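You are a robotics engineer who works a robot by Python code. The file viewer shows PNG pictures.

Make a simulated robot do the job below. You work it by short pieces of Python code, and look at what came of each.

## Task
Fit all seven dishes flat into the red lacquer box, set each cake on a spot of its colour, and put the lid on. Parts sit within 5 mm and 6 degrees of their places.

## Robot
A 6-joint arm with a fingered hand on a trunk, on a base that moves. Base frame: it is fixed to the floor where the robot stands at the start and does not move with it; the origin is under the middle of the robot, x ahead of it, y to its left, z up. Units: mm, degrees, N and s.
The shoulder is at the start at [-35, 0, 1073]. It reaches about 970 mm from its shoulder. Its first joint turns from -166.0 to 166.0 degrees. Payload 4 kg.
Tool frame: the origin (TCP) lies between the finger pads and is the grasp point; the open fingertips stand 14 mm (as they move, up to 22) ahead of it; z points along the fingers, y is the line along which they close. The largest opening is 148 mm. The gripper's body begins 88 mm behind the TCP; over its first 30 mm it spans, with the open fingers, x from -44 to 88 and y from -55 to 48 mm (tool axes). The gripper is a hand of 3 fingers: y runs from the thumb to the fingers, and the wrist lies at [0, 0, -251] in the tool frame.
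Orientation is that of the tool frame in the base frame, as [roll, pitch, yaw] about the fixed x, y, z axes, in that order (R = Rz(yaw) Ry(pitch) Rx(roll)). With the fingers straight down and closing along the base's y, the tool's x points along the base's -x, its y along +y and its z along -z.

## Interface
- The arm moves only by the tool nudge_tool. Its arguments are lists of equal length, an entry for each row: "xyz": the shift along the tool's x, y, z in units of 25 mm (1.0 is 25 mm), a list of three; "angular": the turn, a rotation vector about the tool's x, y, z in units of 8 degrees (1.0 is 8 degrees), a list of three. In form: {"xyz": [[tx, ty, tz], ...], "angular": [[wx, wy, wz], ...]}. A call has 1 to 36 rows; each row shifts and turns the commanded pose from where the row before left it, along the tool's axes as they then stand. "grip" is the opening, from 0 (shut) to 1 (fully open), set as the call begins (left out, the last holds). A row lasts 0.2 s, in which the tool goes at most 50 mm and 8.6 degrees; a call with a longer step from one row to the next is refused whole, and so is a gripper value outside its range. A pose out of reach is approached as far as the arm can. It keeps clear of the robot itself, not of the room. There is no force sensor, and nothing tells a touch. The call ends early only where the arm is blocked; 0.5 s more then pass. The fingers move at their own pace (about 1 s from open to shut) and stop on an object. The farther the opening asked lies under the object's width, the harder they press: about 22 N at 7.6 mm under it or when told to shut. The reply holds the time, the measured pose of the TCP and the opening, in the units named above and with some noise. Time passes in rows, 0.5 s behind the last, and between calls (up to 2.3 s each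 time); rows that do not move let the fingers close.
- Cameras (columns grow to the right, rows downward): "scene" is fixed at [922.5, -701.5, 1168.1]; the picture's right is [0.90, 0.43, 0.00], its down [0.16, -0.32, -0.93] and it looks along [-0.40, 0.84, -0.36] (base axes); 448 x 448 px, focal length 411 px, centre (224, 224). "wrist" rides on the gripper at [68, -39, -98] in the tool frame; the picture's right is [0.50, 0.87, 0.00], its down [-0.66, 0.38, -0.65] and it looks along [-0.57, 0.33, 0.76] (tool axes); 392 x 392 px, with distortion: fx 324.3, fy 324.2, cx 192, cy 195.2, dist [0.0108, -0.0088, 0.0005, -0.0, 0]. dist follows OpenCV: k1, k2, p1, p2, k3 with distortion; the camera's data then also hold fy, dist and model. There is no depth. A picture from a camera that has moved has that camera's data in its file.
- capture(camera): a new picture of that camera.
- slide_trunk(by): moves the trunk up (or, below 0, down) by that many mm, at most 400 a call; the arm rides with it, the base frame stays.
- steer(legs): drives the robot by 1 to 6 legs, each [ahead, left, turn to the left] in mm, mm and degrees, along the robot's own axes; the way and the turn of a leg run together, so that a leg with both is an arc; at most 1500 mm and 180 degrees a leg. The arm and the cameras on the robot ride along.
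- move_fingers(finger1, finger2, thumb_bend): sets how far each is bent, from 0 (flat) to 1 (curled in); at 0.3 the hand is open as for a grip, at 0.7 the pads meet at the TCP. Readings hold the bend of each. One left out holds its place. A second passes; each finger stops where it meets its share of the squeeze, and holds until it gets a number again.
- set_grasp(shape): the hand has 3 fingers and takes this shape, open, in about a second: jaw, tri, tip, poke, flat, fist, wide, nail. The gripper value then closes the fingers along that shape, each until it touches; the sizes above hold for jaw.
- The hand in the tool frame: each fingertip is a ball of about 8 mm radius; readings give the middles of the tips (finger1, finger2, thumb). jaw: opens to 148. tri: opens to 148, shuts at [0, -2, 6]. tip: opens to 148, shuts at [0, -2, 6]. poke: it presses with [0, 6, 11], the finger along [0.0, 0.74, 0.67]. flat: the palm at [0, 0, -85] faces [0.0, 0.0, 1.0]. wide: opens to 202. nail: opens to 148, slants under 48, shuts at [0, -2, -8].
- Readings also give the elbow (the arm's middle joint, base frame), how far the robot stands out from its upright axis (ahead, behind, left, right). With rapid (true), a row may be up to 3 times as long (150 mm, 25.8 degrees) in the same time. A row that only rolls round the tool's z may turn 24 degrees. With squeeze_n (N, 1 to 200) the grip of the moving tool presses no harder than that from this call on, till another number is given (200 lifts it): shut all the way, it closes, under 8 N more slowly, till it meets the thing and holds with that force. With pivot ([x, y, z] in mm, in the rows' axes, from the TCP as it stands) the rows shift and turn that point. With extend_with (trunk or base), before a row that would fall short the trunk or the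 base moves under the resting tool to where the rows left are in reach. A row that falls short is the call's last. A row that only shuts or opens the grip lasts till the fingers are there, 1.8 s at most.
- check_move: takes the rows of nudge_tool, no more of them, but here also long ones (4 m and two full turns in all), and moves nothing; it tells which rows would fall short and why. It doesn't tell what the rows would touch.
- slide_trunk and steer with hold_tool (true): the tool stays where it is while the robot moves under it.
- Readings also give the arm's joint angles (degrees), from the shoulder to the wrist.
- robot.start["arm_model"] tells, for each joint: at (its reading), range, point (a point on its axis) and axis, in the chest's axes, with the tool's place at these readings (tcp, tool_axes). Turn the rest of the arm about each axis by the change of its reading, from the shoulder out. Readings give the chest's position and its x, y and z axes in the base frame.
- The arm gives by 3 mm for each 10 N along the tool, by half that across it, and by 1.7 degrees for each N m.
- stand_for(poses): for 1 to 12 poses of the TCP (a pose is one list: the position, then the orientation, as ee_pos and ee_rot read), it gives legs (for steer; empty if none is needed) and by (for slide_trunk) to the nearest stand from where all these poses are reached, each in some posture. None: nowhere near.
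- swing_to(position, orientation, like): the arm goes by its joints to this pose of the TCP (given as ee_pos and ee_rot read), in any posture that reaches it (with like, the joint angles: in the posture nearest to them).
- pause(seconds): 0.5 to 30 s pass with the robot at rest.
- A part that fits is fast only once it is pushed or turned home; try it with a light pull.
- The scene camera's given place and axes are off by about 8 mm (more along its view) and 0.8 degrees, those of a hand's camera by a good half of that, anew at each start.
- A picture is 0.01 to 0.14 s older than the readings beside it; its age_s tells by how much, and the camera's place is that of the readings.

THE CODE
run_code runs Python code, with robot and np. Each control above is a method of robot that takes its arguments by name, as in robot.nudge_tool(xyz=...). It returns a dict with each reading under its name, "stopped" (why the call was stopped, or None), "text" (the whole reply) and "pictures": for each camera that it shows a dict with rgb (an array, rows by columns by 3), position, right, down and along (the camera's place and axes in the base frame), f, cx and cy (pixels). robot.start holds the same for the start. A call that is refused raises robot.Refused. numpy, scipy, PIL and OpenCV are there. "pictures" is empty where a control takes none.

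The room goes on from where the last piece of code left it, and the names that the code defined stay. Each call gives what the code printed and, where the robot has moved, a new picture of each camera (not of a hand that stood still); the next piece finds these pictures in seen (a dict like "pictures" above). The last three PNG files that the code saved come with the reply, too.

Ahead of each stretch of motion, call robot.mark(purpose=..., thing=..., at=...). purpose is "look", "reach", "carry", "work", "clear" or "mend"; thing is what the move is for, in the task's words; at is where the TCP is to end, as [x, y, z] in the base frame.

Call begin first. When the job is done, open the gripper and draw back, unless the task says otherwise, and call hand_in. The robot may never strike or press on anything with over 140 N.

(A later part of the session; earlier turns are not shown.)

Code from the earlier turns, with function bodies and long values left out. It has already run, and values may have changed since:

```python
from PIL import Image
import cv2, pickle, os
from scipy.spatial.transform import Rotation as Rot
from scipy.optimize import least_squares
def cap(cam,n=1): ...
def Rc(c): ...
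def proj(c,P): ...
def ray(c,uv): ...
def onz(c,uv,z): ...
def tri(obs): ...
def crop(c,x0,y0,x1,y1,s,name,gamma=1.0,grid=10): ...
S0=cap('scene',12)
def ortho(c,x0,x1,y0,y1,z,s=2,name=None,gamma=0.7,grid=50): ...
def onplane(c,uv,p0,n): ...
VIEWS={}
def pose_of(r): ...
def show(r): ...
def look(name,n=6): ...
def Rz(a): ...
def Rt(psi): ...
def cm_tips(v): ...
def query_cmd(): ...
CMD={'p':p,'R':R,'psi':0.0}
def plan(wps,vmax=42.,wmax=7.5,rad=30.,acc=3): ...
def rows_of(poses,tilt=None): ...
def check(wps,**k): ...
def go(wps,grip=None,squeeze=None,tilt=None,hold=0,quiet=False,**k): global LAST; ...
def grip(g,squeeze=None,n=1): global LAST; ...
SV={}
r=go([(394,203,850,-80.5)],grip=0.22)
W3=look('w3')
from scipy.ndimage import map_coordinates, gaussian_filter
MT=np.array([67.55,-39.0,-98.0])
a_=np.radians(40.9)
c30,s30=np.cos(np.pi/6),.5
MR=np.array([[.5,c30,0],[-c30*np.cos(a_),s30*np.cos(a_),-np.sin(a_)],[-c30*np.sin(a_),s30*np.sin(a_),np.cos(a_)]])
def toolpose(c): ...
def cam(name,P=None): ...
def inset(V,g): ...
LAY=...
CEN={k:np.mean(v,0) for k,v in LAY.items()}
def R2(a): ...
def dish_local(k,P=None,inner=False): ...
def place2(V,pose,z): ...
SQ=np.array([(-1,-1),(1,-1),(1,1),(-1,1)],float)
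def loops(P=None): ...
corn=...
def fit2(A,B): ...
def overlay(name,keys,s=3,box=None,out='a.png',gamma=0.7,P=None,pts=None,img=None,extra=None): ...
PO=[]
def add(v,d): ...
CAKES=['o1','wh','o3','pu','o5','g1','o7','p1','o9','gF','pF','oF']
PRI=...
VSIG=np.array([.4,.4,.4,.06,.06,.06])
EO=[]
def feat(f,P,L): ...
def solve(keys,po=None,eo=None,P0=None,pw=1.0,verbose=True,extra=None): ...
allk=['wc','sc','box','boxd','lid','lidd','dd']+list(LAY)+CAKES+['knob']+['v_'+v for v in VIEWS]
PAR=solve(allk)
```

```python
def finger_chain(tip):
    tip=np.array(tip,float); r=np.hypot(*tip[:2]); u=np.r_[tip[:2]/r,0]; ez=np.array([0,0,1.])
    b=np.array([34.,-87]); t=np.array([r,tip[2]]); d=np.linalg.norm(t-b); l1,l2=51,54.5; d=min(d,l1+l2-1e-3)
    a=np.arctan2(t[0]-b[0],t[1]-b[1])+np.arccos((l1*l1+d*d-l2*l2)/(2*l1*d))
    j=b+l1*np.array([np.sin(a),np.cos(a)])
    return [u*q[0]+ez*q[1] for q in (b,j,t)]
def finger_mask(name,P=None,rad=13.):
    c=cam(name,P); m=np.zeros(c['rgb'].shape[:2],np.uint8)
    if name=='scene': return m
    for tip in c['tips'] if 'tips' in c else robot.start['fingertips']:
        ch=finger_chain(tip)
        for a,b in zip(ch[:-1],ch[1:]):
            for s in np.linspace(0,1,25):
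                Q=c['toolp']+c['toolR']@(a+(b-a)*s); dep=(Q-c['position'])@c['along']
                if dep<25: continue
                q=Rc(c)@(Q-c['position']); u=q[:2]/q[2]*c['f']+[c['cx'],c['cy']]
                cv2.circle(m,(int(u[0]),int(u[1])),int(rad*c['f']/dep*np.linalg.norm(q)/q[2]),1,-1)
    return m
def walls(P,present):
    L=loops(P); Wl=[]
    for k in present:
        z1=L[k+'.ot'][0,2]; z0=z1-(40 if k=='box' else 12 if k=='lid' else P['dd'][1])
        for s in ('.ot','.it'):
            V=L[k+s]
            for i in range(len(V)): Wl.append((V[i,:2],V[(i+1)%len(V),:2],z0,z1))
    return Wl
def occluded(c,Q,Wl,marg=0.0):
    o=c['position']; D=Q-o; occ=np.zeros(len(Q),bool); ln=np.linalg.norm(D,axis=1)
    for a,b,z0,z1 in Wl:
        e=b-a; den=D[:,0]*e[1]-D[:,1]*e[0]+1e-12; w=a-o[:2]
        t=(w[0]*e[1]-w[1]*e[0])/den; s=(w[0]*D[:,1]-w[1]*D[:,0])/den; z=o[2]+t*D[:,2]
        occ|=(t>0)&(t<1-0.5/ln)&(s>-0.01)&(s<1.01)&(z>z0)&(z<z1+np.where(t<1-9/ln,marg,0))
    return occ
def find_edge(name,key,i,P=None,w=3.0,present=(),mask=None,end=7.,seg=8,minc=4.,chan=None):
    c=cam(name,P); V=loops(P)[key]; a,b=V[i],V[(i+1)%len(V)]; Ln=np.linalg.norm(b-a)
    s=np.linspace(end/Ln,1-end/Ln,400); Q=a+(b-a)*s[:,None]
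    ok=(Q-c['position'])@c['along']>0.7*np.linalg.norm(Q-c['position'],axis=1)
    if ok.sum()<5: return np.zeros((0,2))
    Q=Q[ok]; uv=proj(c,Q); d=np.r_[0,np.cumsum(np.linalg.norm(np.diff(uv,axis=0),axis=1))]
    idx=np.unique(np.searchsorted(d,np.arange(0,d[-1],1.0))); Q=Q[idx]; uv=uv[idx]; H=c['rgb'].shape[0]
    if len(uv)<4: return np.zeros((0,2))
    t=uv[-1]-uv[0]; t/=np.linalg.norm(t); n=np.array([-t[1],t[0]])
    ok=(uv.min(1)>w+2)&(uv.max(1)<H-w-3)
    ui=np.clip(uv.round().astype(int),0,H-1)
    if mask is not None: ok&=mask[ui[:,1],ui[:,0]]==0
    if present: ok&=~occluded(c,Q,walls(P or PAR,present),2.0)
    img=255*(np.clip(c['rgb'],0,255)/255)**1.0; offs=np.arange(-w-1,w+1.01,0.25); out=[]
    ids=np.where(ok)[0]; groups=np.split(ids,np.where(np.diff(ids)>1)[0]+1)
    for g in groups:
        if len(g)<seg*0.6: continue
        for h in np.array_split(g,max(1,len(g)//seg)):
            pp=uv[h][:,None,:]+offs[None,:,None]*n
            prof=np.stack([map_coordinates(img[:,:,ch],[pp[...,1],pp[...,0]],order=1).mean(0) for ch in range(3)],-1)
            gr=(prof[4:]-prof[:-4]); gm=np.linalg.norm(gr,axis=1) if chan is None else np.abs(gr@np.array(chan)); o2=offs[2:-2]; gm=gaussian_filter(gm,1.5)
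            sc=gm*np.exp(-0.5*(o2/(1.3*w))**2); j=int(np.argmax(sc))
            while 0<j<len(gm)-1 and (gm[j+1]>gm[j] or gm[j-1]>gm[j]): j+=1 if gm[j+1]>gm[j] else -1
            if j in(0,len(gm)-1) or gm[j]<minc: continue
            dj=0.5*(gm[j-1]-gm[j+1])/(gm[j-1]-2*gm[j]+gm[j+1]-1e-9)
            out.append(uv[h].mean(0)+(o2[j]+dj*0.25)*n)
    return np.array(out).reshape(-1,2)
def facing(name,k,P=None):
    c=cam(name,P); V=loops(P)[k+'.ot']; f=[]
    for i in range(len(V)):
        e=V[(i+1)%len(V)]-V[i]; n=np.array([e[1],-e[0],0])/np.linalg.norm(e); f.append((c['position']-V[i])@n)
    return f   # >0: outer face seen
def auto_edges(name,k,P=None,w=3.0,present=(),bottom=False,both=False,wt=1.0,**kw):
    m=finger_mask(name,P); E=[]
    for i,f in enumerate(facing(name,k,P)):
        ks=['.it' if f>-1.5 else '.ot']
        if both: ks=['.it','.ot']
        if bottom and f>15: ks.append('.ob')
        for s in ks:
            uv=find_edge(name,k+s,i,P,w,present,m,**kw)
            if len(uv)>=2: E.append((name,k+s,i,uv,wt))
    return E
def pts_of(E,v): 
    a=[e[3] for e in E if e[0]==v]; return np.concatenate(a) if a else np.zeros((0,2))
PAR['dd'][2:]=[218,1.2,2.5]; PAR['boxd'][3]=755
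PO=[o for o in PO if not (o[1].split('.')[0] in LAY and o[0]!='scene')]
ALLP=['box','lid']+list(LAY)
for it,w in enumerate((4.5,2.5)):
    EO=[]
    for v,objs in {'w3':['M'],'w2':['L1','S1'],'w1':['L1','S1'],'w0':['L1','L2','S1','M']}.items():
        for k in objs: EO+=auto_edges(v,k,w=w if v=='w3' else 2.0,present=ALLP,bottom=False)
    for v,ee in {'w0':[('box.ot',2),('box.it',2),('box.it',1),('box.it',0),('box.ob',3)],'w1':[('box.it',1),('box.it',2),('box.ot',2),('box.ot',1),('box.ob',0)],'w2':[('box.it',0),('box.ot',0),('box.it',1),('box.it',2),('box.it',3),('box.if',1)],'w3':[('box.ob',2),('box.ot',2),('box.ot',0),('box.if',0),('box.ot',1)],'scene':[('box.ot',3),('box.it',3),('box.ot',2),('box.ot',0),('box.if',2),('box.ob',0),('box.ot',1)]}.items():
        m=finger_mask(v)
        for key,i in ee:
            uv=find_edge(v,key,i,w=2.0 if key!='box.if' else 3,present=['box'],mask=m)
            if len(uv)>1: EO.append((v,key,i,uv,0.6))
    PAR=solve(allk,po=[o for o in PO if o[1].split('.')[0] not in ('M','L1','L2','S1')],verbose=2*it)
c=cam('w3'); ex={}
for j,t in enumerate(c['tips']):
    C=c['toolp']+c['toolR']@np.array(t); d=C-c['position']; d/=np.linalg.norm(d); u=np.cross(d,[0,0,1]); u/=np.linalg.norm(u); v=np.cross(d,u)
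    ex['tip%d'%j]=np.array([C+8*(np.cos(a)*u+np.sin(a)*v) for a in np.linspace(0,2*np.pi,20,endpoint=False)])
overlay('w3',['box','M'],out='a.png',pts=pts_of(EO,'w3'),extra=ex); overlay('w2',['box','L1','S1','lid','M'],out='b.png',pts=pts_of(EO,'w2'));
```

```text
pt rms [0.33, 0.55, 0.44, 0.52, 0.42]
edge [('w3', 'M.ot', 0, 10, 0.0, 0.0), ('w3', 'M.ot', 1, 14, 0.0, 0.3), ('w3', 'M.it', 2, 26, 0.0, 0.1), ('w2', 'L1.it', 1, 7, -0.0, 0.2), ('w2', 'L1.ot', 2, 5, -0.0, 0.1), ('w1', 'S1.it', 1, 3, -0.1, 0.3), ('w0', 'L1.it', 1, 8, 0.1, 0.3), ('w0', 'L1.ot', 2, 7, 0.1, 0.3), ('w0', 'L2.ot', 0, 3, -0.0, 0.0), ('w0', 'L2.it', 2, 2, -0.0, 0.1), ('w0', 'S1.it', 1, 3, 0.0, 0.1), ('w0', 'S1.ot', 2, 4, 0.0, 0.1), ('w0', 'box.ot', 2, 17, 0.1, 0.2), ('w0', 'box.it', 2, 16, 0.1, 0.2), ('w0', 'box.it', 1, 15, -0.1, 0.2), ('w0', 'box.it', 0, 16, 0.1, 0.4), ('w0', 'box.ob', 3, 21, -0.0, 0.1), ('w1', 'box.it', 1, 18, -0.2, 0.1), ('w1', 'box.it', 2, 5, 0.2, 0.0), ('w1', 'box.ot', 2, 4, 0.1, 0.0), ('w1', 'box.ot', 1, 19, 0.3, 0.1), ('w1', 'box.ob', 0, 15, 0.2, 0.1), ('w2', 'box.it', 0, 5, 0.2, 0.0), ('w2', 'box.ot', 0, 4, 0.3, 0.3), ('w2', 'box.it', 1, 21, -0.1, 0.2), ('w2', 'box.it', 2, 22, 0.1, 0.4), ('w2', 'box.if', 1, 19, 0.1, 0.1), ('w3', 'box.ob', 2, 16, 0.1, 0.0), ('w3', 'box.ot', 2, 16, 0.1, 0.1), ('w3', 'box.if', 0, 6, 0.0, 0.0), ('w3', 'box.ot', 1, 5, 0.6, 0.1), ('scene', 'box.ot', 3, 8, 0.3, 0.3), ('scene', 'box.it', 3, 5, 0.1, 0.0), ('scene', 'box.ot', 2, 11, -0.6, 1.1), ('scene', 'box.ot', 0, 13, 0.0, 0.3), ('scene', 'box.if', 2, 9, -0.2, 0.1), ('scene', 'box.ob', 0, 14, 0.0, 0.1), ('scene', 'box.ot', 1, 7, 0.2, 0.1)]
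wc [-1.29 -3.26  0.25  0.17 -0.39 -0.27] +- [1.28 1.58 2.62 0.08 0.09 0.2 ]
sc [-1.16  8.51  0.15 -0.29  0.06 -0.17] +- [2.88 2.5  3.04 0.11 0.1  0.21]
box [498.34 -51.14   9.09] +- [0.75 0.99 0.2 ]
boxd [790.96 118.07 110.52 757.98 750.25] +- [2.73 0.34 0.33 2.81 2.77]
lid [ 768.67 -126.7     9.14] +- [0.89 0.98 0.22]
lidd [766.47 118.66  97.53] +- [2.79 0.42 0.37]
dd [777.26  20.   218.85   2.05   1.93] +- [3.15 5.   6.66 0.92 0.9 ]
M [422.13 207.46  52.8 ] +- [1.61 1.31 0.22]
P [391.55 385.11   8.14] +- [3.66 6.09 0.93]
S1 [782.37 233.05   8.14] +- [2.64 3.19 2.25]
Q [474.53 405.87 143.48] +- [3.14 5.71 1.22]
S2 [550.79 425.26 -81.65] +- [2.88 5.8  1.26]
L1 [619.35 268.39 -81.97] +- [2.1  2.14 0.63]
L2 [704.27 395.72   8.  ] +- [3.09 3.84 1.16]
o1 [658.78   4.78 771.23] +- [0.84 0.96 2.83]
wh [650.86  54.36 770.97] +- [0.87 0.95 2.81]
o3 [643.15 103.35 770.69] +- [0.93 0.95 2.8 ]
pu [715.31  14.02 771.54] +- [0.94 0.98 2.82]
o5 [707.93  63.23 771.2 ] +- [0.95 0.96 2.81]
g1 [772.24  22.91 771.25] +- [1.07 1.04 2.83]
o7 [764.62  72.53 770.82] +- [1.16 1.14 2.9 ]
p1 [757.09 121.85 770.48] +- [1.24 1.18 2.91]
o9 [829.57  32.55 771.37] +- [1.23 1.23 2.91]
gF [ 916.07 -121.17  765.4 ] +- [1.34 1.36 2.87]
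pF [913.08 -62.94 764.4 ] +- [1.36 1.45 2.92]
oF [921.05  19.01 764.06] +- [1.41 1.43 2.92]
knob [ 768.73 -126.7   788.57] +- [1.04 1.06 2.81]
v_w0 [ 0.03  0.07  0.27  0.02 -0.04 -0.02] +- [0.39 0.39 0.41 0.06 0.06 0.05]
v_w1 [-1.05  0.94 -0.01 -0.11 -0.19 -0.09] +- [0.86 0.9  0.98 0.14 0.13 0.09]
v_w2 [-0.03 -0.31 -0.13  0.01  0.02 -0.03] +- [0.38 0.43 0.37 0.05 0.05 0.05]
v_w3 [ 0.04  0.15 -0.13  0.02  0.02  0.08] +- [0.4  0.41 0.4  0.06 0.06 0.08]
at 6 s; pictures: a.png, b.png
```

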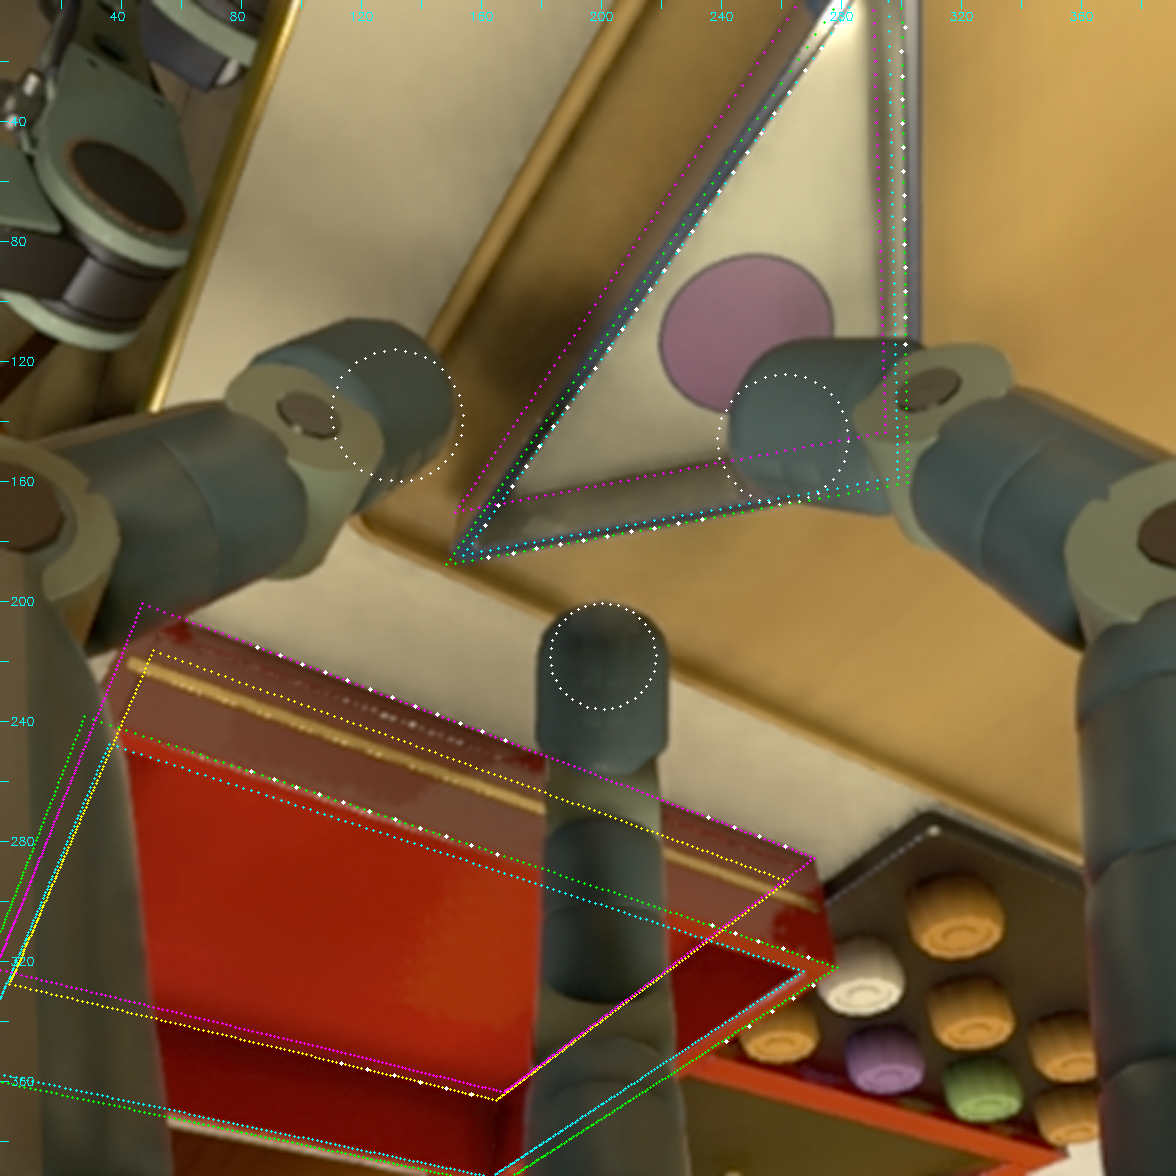

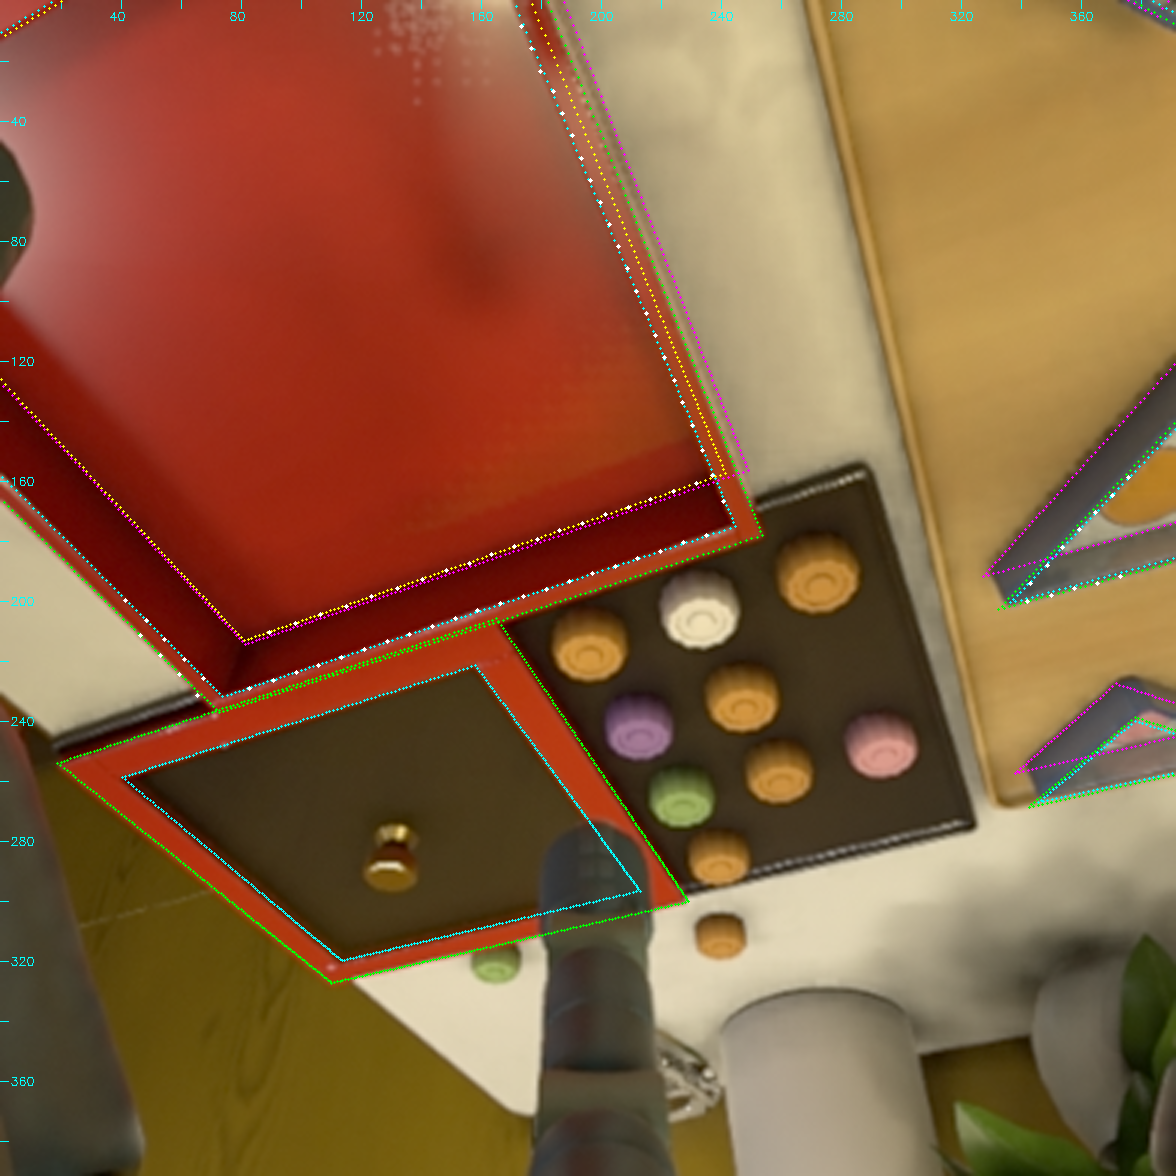

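```python
def find_edge(name,key,i,P=None,w=3.0,present=(),mask=None,end=7.,seg=8,minc=4.,chan=None):
    c=cam(name,P); V=loops(P)[key]; a,b=V[i],V[(i+1)%len(V)]; Ln=np.linalg.norm(b-a)
    s=np.linspace(end/Ln,1-end/Ln,600); Q=a+(b-a)*s[:,None]
    ok=(Q-c['position'])@c['along']>0.7*np.linalg.norm(Q-c['position'],axis=1)
    if ok.sum()<5: return np.zeros((0,2))
    Q=Q[ok]; uv=proj(c,Q); d=np.r_[0,np.cumsum(np.linalg.norm(np.diff(uv,axis=0),axis=1))]
    idx=np.unique(np.searchsorted(d,np.arange(0,d[-1],1.0))); Q=Q[idx]; uv=uv[idx]; H=c['rgb'].shape[0]
    if len(uv)<4: return np.zeros((0,2))
    t=uv[-1]-uv[0]; t/=np.linalg.norm(t); n=np.array([-t[1],t[0]])
    e=(b-a)/Ln; no=np.array([e[1],-e[0],0])*(-1 if key[-2]=='i' else 1)   # away from the wall
    if (proj(c,Q[len(Q)//2]+no)[0]-uv[len(Q)//2])@n<0: n=-n
    ok=(uv.min(1)>w+2)&(uv.max(1)<H-w-3)
    ui=np.clip(uv.round().astype(int),0,H-1)
    if mask is not None: ok&=mask[ui[:,1],ui[:,0]]==0
    if present: ok&=~occluded(c,Q,walls(P or PAR,present),2.0)
    img=np.clip(c['rgb'],0,255); offs=np.arange(-w-1,w+1.01,0.25); out=[]
    ids=np.where(ok)[0]; groups=np.split(ids,np.where(np.diff(ids)>1)[0]+1)
    for g in groups:
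        if len(g)<seg*0.6: continue
        for h in np.array_split(g,max(1,len(g)//seg)):
            pp=uv[h][:,None,:]+offs[None,:,None]*n
            prof=np.stack([map_coordinates(img[:,:,ch],[pp[...,1],pp[...,0]],order=1).mean(0) for ch in range(3)],-1)
            gr=(prof[4:]-prof[:-4]); gm=np.linalg.norm(gr,axis=1) if chan is None else gr@np.array(chan); o2=offs[2:-2]; gm=gaussian_filter(gm,1.5)
            sc=gm*np.exp(-0.5*(o2/(1.3*w))**2); j=int(np.argmax(sc))
            while 0<j<len(gm)-1 and (gm[j+1]>gm[j] or gm[j-1]>gm[j]): j+=1 if gm[j+1]>gm[j] else -1
            if j in(0,len(gm)-1) or gm[j]<minc: continue
            dj=0.5*(gm[j-1]-gm[j+1])/(gm[j-1]-2*gm[j]+gm[j+1]-1e-9)
            out.append(uv[h].mean(0)+(o2[j]+dj*0.25)*n)
    return np.array(out).reshape(-1,2)
CH=(1,0.2,-0.7)
def auto_edges(name,k,P=None,w=3.0,present=(),bottom=False,both=False,wt=1.0,chan=CH,**kw):
    m=finger_mask(name,P); E=[]
    for i,f in enumerate(facing(name,k,P)):
        ks=['.it' if f>-1.5 else '.ot']
        if both: ks=['.it','.ot']
        if bottom and f>15: ks.append('.ob')
        for s in ks:
            uv=find_edge(name,k+s,i,P,w,present,m,chan=chan,**kw)
            if len(uv)>=2: E.append((name,k+s,i,uv,wt))
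    return E
BOXE=[e for e in EO if e[1].startswith('box') and not (e[0]=='scene' and e[1]=='box.ot' and e[2]==2)]
PO2=[o for o in PO]
PAR['dd'][2:]=[220,1.5,2.4]; PAR['S1']=np.array([778,235.5,7.5])
for it,w in enumerate((6,2.5)):
    DE=[]
    for v,objs in {'w3':['M'],'w2':['L1','S1'],'w1':['L1','S1'],'w0':['L1','L2','S1','M']}.items():
        for k in objs: DE+=auto_edges(v,k,w=w if v=='w3' else 2.5,present=ALLP,bottom=(v!='w3'),both=(v=='w3' and it==1))
    for k in LAY: DE+=auto_edges('scene',k,w=1.5,present=ALLP,bottom=True,wt=0.6,seg=6)
    EO=BOXE+DE
    PAR=solve(allk,po=[o for o in PO if o[1].split('.')[0] not in LAY]+[o for o in PO if o[1].split('.')[0] in ('P','Q','S2') and it==0],verbose=2*it)
overlay('w3',['box','M'],out='a.png',pts=pts_of(EO,'w3'),box=(130,0,330,200),s=6); overlay('scene',['box','L','S','lid','M','P','Q'],box=(170,185,360,265),s=8,out='c.png',pts=pts_of(EO,'scene'));
```

```text
pt rms [0.35, 0.56, 0.46, 0.52, 0.41]
edge [('w0', 'box.ot', 2, 17, 0.1, 0.2), ('w0', 'box.it', 2, 16, 0.1, 0.2), ('w0', 'box.it', 1, 15, -0.1, 0.2), ('w0', 'box.it', 0, 16, 0.1, 0.3), ('w0', 'box.ob', 3, 21, -0.0, 0.1), ('w1', 'box.it', 1, 18, -0.2, 0.1), ('w1', 'box.it', 2, 5, 0.2, 0.0), ('w1', 'box.ot', 2, 4, 0.1, 0.0), ('w1', 'box.ot', 1, 19, 0.2, 0.1), ('w1', 'box.ob', 0, 15, 0.2, 0.1), ('w2', 'box.it', 0, 5, 0.2, 0.0), ('w2', 'box.ot', 0, 4, 0.3, 0.3), ('w2', 'box.it', 1, 21, -0.1, 0.1), ('w2', 'box.it', 2, 22, 0.1, 0.4), ('w2', 'box.if', 1, 19, 0.1, 0.1), ('w3', 'box.ob', 2, 16, 0.1, 0.0), ('w3', 'box.ot', 2, 16, 0.0, 0.1), ('w3', 'box.if', 0, 6, -0.1, 0.0), ('w3', 'box.ot', 1, 5, 0.6, 0.1), ('scene', 'box.ot', 3, 8, 0.2, 0.4), ('scene', 'box.it', 3, 5, 0.1, 0.0), ('scene', 'box.ot', 0, 13, 0.1, 0.3), ('scene', 'box.if', 2, 9, -0.0, 0.1), ('scene', 'box.ob',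 0, 14, 0.1, 0.1), ('scene', 'box.ot', 1, 7, 0.2, 0.1), ('w3', 'M.it', 0, 9, -0.2, 0.1), ('w3', 'M.ot', 0, 10, 0.1, 0.1), ('w3', 'M.it', 1, 2, 2.2, 0.0), ('w3', 'M.ot', 1, 14, -0.1, 0.1), ('w3', 'M.it', 2, 26, -0.1, 0.3), ('w3', 'M.ot', 2, 11, -0.3, 1.2), ('w2', 'L1.it', 1, 6, -0.2, 0.2), ('w2', 'L1.ob', 1, 8, 0.3, 0.6), ('w2', 'L1.ot', 2, 4, -0.1, 0.1), ('w2', 'S1.ob', 1, 3, -0.0, 0.0), ('w1', 'S1.it', 1, 3, -0.0, 0.5), ('w1', 'S1.ob', 1, 4, 0.1, 0.1), ('w1', 'S1.ot', 2, 5, 0.5, 0.2), ('w0', 'L1.it', 1, 7, 0.0, 0.1), ('w0', 'L1.ob', 1, 9, -0.1, 0.0), ('w0', 'L1.ot', 2, 5, 0.1, 0.2), ('w0', 'L2.ot', 0, 3, -0.2, 0.1), ('w0', 'L2.it', 2, 2, 0.3, 0.0), ('w0', 'L2.ob', 2, 3, -0.5, 0.1), ('w0', 'S1.it', 1, 3, -0.6, 0.8), ('w0', 'S1.ob', 1, 3, -0.1, 0.1), ('w0', 'S1.ot', 2, 4, -0.4, 0.1), ('scene', 'M.it', 0, 5, 0.1, 0.2), ('scene', 'M.ob', 0, 5, 0.2, 0.1), ('scene', 'M.ot', 1, 2, -0.1, 0.0), ('scene', 'P.it', 0, 2, 0.0, 0.0), ('scene', 'P.ob', 0, 2, -0.2, 0.1), ('scene', 'P.ot', 2, 2, -0.2, 0.1), ('scene', 'P.ot', 3, 2, 0.0, 0.2), ('scene', 'S1.ot', 0, 3, 0.2, 0.1), ('scene', 'S1.it', 1, 3, 0.4, 0.3), ('scene', 'S1.ob', 1, 3, 0.3, 0.0), ('scene', 'S1.ot', 2, 2, -1.0, 0.0), ('scene', 'Q.it', 0, 3, -0.1, 0.1), ('scene', 'Q.ob', 0, 3, -0.4, 0.0), ('scene', 'Q.ot', 2, 3, -0.6, 0.0), ('scene', 'S2.it', 0, 2, 0.2, 0.1), ('scene', 'S2.ob', 0, 2, -0.2, 0.1), ('scene', 'S2.ot', 1, 2, -0.0, 0.2), ('scene', 'L1.ot', 0, 7, 0.1, 0.2), ('scene', 'L1.it', 1, 5, -0.1, 0.7), ('scene', 'L1.ob', 1, 5, -0.1, 0.1), ('scene', 'L1.it', 2, 3, -0.0, 0.0), ('scene', 'L2.it', 0, 6, 0.2, 0.1), ('scene', 'L2.ob', 0, 6, 0.1, 0.1), ('scene', 'L2.ot', 1, 5, -0.4, 0.4), ('scene', 'L2.ot', 2, 4, 0.1, 0.2)]
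wc [-1.84 -3.36 -0.07  0.24 -0.33 -0.3 ] +- [1.27 1.58 2.61 0.07 0.08 0.2 ]
sc [-1.36  7.   -1.4  -0.15  0.05 -0.19] +- [2.87 2.42 2.98 0.09 0.1  0.21]
box [498.36 -51.59   9.15] +- [0.73 0.97 0.2 ]
boxd [790.79 118.06 110.51 757.79 750.03] +- [2.72 0.34 0.32 2.8  2.77]
lid [ 768.73 -126.98    9.2 ] +- [0.88 0.97 0.22]
lidd [766.08 118.66  97.53] +- [2.77 0.42 0.37]
dd [7.7704e+02 2.0860e+01 2.1434e+02 1.9000e-01 2.4700e+00] +- [2.84 0.34 6.06 0.91 0.14]
M [422.54 209.14  52.51] +- [1.27 1.2  0.22]
P [391.02 378.57   5.34] +- [3.54 5.67 4.32]
S1 [780.28 234.62   8.36] +- [1.58 1.77 1.23]
Q [334.67 386.71 141.7 ] +- [ 2.81 23.9   9.54]
S2 [549.7  423.84 -79.52] +- [4.   4.87 9.55]
L1 [617.97 269.29 -81.93] +- [1.47 1.49 0.48]
L2 [705.13 390.77   8.49] +- [1.87 2.2  0.74]
o1 [658.7    4.5  770.98] +- [0.84 0.94 2.81]
wh [650.76  54.06 770.73] +- [0.85 0.93 2.8 ]
o3 [643.02 103.05 770.46] +- [0.92 0.94 2.79]
pu [715.19  13.79 771.23] +- [0.94 0.96 2.81]
o5 [707.82  62.97 770.88] +- [0.94 0.95 2.8 ]
g1 [772.11  22.72 770.89] +- [1.07 1.03 2.82]
o7 [764.47  72.35 770.5 ] +- [1.14 1.13 2.88]
p1 [756.92 121.63 770.06] +- [1.21 1.17 2.88]
o9 [829.48  32.44 770.91] +- [1.23 1.22 2.89]
gF [ 916.11 -121.26  764.84] +- [1.33 1.35 2.85]
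pF [913.1  -62.98 763.84] +- [1.34 1.44 2.9 ]
oF [921.06  18.95 763.56] +- [1.4  1.44 2.89]
knob [ 768.78 -126.91  788.22] +- [1.04 1.05 2.8 ]
v_w0 [ 0.03  0.07  0.29  0.   -0.05 -0.01] +- [0.39 0.39 0.42 0.05 0.06 0.05]
v_w1 [-0.81  1.22  0.41 -0.18 -0.13 -0.05] +- [0.85 0.87 0.95 0.12 0.13 0.09]
v_w2 [-0.04 -0.35 -0.15  0.02  0.02 -0.03] +- [0.38 0.44 0.37 0.06 0.05 0.05]
v_w3 [ 0.05  0.17 -0.13  0.01  0.    0.07] +- [0.4  0.41 0.4  0.06 0.05 0.07]
at 6 s; pictures: a.png, c.png
```

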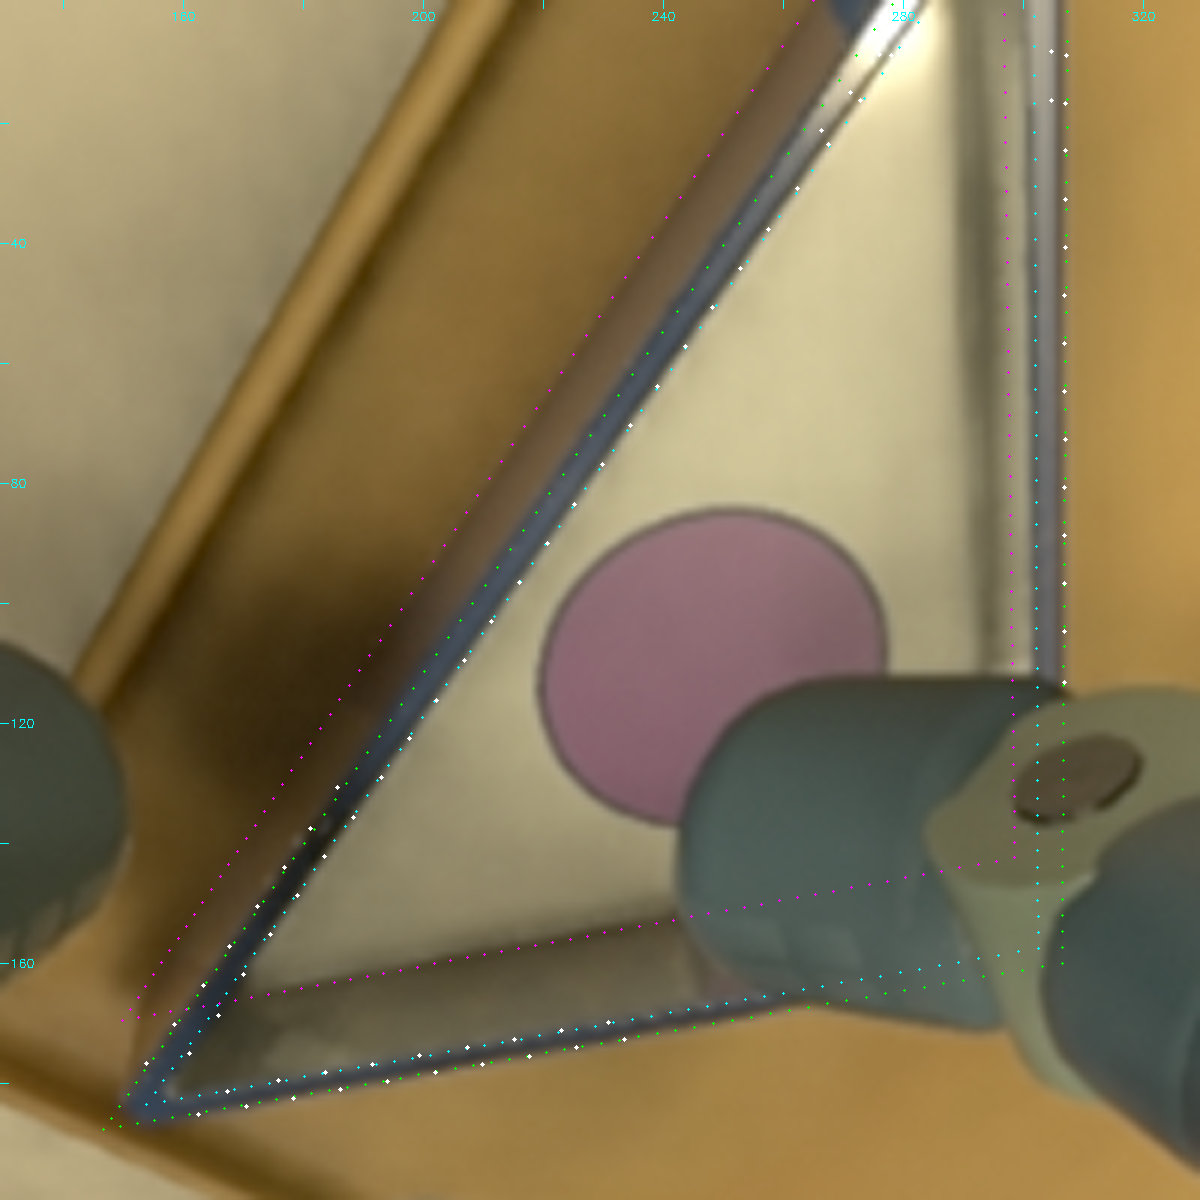

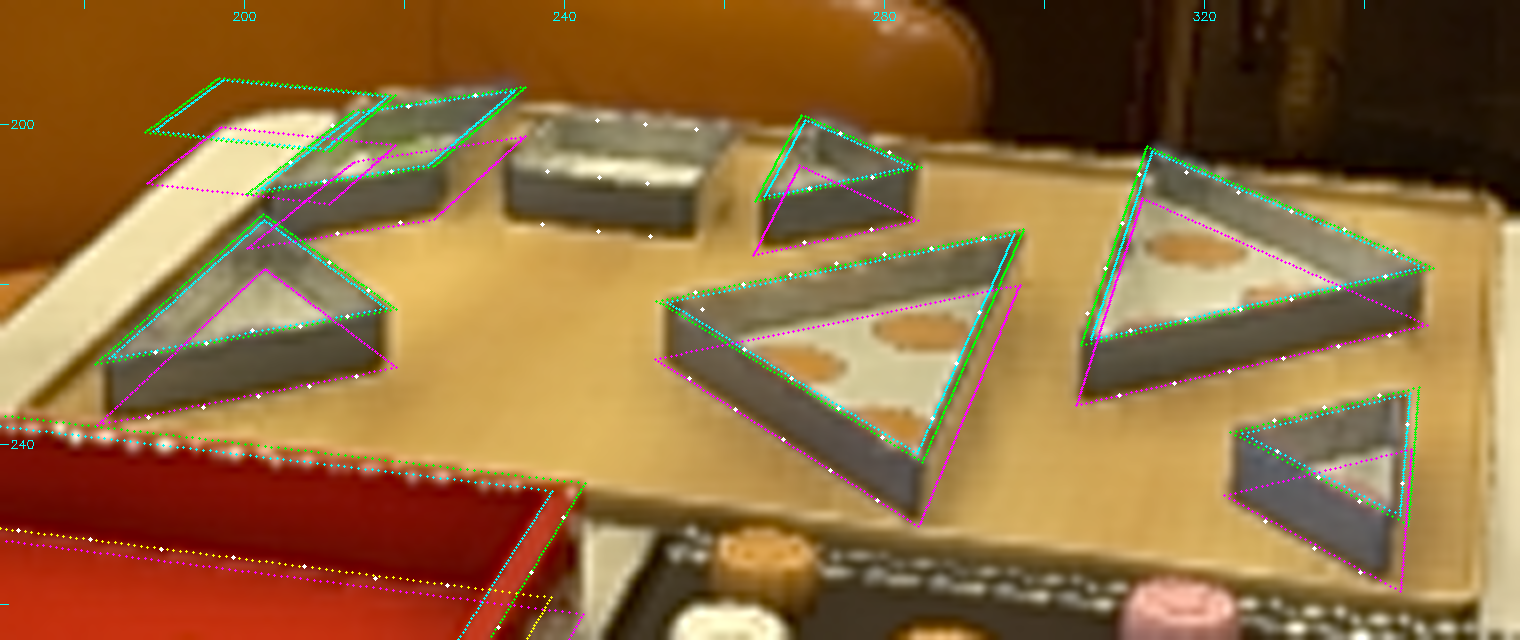

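```python
PAR['Q']=np.array([474.5,405.5,143.5]); PAR['P']=np.array([391,384,8.]); PAR['S2']=np.array([550.3,425,-81.7])
def pinch_pose(k,i,s,thumb_in,pose=None,P=None,near=None):
    """TCP xy and psi for a pinch of wall i at fraction s"""
    P=P or PAR; pose=P[k] if pose is None else pose
    V=place2(dish_local(k,P),pose,0)[:,:2]; a,b=V[i],V[(i+1)%len(V)]; e=(b-a)/np.linalg.norm(b-a); n=np.array([e[1],-e[0]])
    m=a+(b-a)*s-n*P['dd'][4]/2
    y=n if thumb_in else -n
    psi=np.degrees(np.arctan2(y[1],y[0]))-90
    near=CMD['psi'] if near is None else near
    psi=(psi-near+180)%360-180+near
    return m+3.4*y,psi
xy,psi=pinch_pose('M',2,0.5,False); print(xy,psi)
r=go([(xy[0],xy[1],800,psi,30),(xy[0],xy[1],776.5,psi,14)],rad=8)
W4=look('w4'); PAR['v_w4']=np.zeros(6); print(r['fingertips'])
overlay('w4',['box','M'],out='a.png');
```

```text
[402.27761372 206.4690952 ] -82.49038374556119
t 7.2 rows 6 stopped None pos [400.5 205.8 777.5] err [-1.8 -0.7  1. ] rot err [-0.14  0.28  0.09] open 32.6 q [-37.7, 26.1, 0.0, 136.4, -30.2, 11.7, 59.1]
[[20.5, 11.5, 5.5], [-21.5, 12.5, 5.9], [0.3, -23.9, 6.6]]
at 7 s; pictures: scene, wrist, a.png
```

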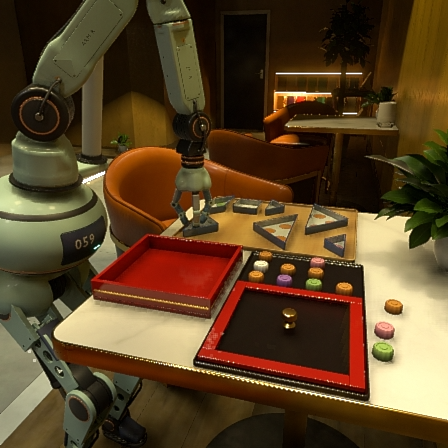

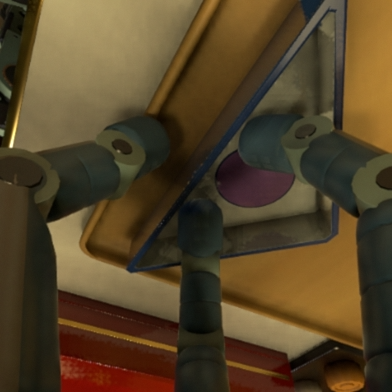

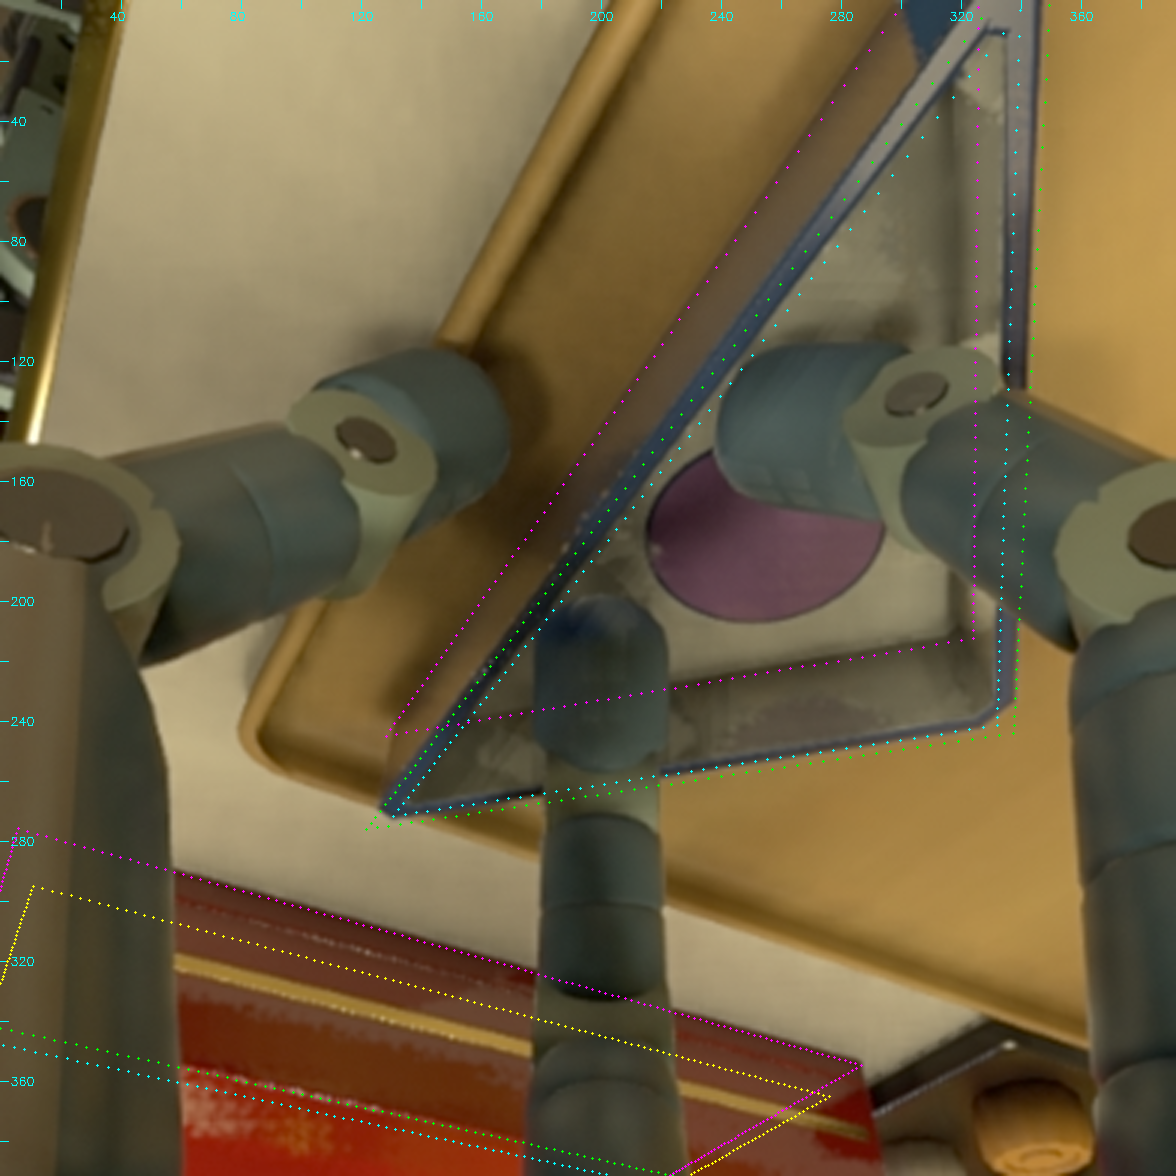

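```python
np.set_printoptions(suppress=True,linewidth=200)
print('cam-implied tool',toolpose(W4)[0]-CMD['p'],np.degrees(Rot.from_matrix(toolpose(W4)[1]@CMD['R'].T).as_rotvec()))
DE=[e for e in DE if e[0]!='w3' and e[1].split('.')[0] not in('Q','P','S2')]
allk=[k for k in allk if k not in('Q','P','S2')]+['v_w4']
POK=[o for o in PO if o[1].split('.')[0] not in LAY]
for it,w in enumerate((5,2.0)):
    ME=auto_edges('w4','M',w=w,present=ALLP,end=10)+auto_edges('w3','M',w=2,present=ALLP,end=10)
    if it:
        for key,i in (('M.it',0),('M.it',1)):
            ME.append(('w4',key,i,find_edge('w4',key,i,w=2,mask=finger_mask('w4'),chan=(1,1,-0.5),end=10),0.5))
    ME.append(('w4','box.ob',2,find_edge('w4','box.ob',2,w=3,mask=finger_mask('w4')),0.6))
    EO=BOXE+DE+[e for e in ME if len(e[3])]
    PAR=solve(allk,po=POK,verbose=0)
PAR=solve(allk,po=POK,verbose=1)
print('inradius M',0.14645*PAR['dd'][2]-PAR['dd'][3])
overlay('w4',['box','M'],out='a.png',pts=pts_of(EO,'w4'),box=(110,0,360,290),s=5,gamma=1);
```

```text
cam-implied tool [-1.99327932 -0.30966971  1.16009   ] [-0.15936674  0.37871448  0.12834071]
pt rms [0.35, 0.57, 0.45, 0.52, 0.4]
edge [('w0', 'S1.it', 1, 3, -0.6, 0.8), ('scene', 'S1.ot', 2, 2, -1.1, 0.0), ('scene', 'L1.it', 1, 5, -0.0, 0.7)]
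wc [-1.1  -3.86 -0.2   0.22 -0.3  -0.29] +- [1.16 1.51 2.61 0.07 0.08 0.2 ]
sc [-1.    5.22 -0.89 -0.17  0.03 -0.22] +- [2.82 2.13 2.96 0.08 0.1  0.21]
box [498.04 -51.57   9.14] +- [0.67 0.96 0.2 ]
boxd [789.96 118.36 110.79 756.79 749.06] +- [2.67 0.29 0.28 2.72 2.7 ]
lid [ 769.08 -127.18    9.19] +- [0.84 0.94 0.21]
lidd [765.17 118.98  97.8 ] +- [2.71 0.38 0.34]
dd [775.78  20.68 215.45   0.02   2.89] +- [2.72 0.35 6.13 0.92 0.12]
M [421.94 209.84  52.83] +- [1.19 1.13 0.2 ]
S1 [780.91 235.86   8.4 ] +- [1.53 1.63 1.23]
L1 [618.17 270.59 -81.96] +- [1.41 1.37 0.48]
L2 [705.61 392.65   8.5 ] +- [1.81 2.04 0.74]
o1 [658.82   4.65 770.07] +- [0.81 0.94 2.75]
wh [650.87  54.35 769.81] +- [0.82 0.93 2.74]
o3 [643.13 103.49 769.56] +- [0.87 0.92 2.73]
pu [715.47  13.97 770.32] +- [0.9  0.96 2.75]
o5 [708.1   63.3  769.98] +- [0.9  0.94 2.74]
g1 [772.56  22.94 769.98] +- [1.02 1.03 2.75]
o7 [764.91  72.71 769.58] +- [1.09 1.11 2.81]
p1 [757.38 122.15 769.12] +- [1.16 1.14 2.81]
o9 [830.08  32.67 770.  ] +- [1.16 1.21 2.83]
gF [ 916.88 -121.45  763.9 ] +- [1.24 1.33 2.78]
pF [913.89 -63.01 762.88] +- [1.26 1.43 2.83]
oF [921.91  19.16 762.6 ] +- [1.3  1.42 2.82]
knob [ 769.11 -127.13  787.38] +- [1.01 1.02 2.74]
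v_w0 [-0.01  0.04  0.26 -0.01 -0.06 -0.01] +- [0.39 0.39 0.41 0.05 0.06 0.05]
v_w1 [-0.52  1.17  0.32 -0.19 -0.16 -0.06] +- [0.83 0.85 0.94 0.12 0.13 0.09]
v_w2 [ 0.04 -0.31 -0.15  0.02  0.02 -0.02] +- [0.38 0.42 0.37 0.05 0.05 0.05]
v_w3 [-0.21  0.33 -0.5   0.02  0.02  0.08] +- [0.31 0.33 0.42 0.06 0.05 0.07]
v_w4 [ 0.2  -0.12  0.31  0.   -0.03 -0.02] +- [0.32 0.32 0.4  0.06 0.06 0.06]
inradius M 31.529336134433102
at 7 s; pictures: a.png
```

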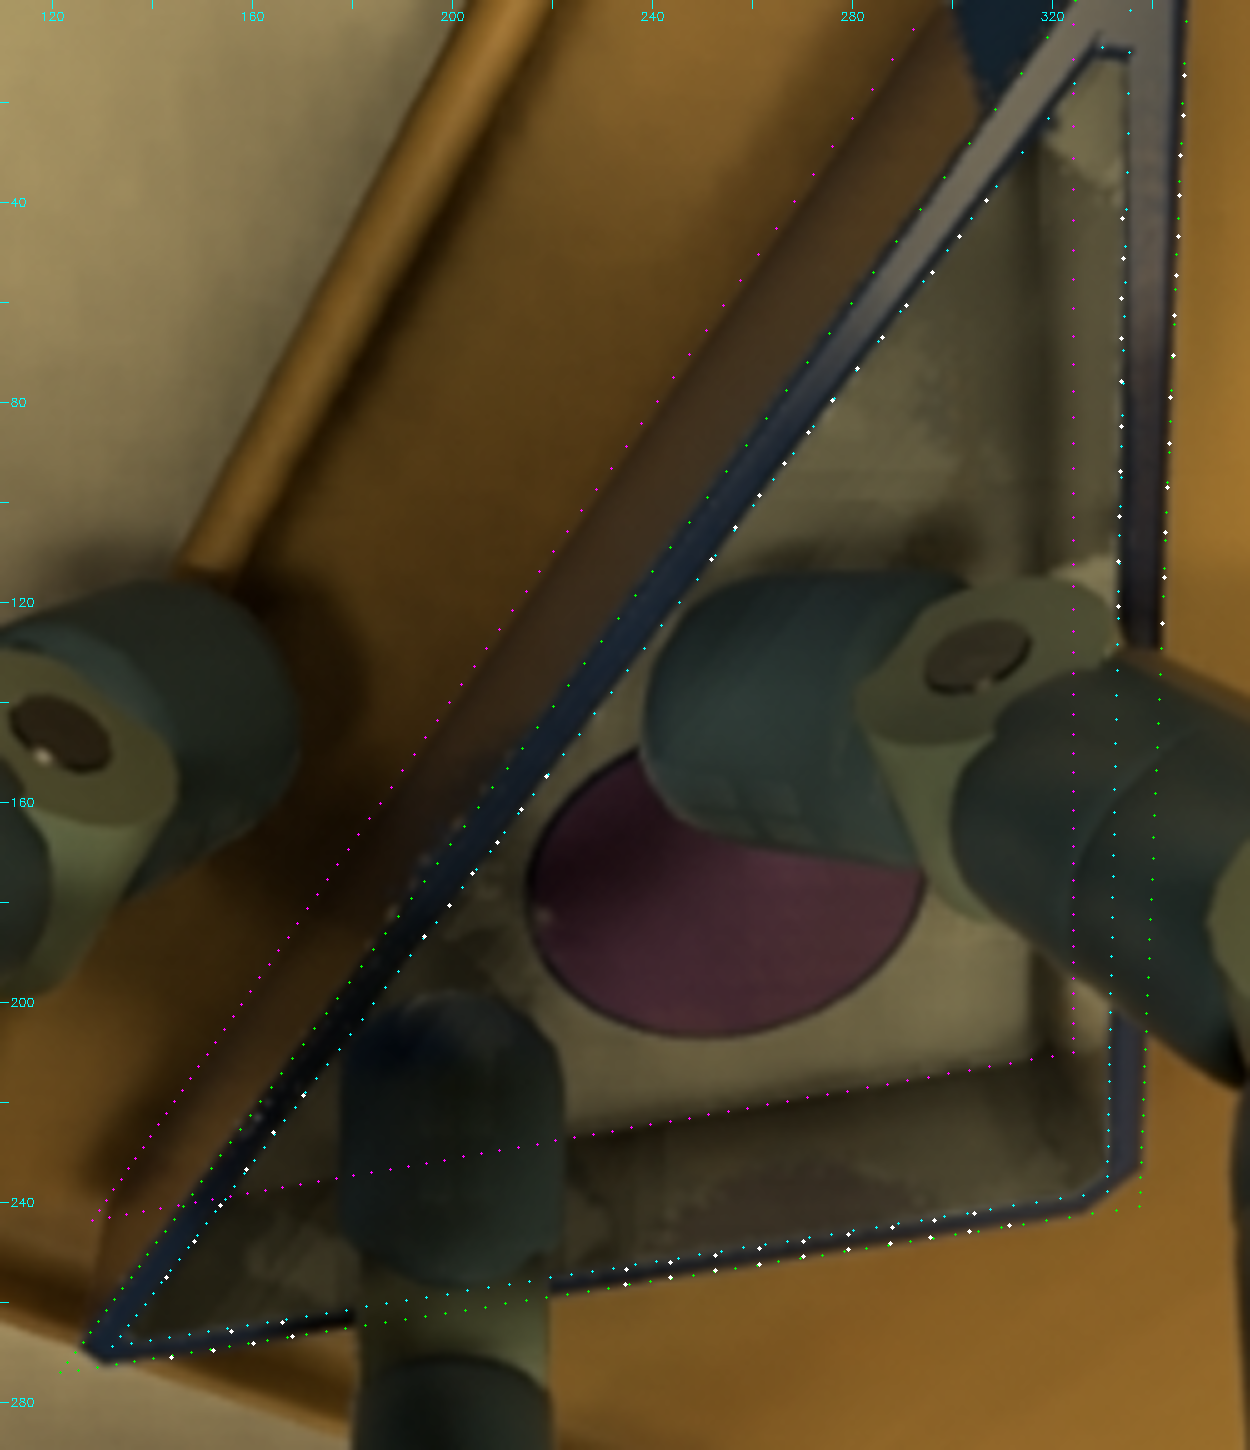

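```python
c=cam('w4'); xy,psi=pinch_pose('M',2,0.5,False); print('wall offset in tool',c['toolR'].T@(np.r_[xy,776]-c['toolp']),psi)
r=grip(0.0)
W5=look('w5'); PAR['v_w5']=np.zeros(6)
overlay('w5',['M'],out='a.png');
```

```text
wall offset in tool [0.84279961 1.26394207 1.95884535] -82.16712773487916
t 8.9 grip: open 4.0 tips [[5.5, 4.1, 4.9], [-5.6, 3.6, 5.0], [0.1, -10.2, 4.8]] err [ 0.  -1.8  0.1] [-0.14  0.28  0.19] None
at 9 s; pictures: scene, wrist, a.png
```

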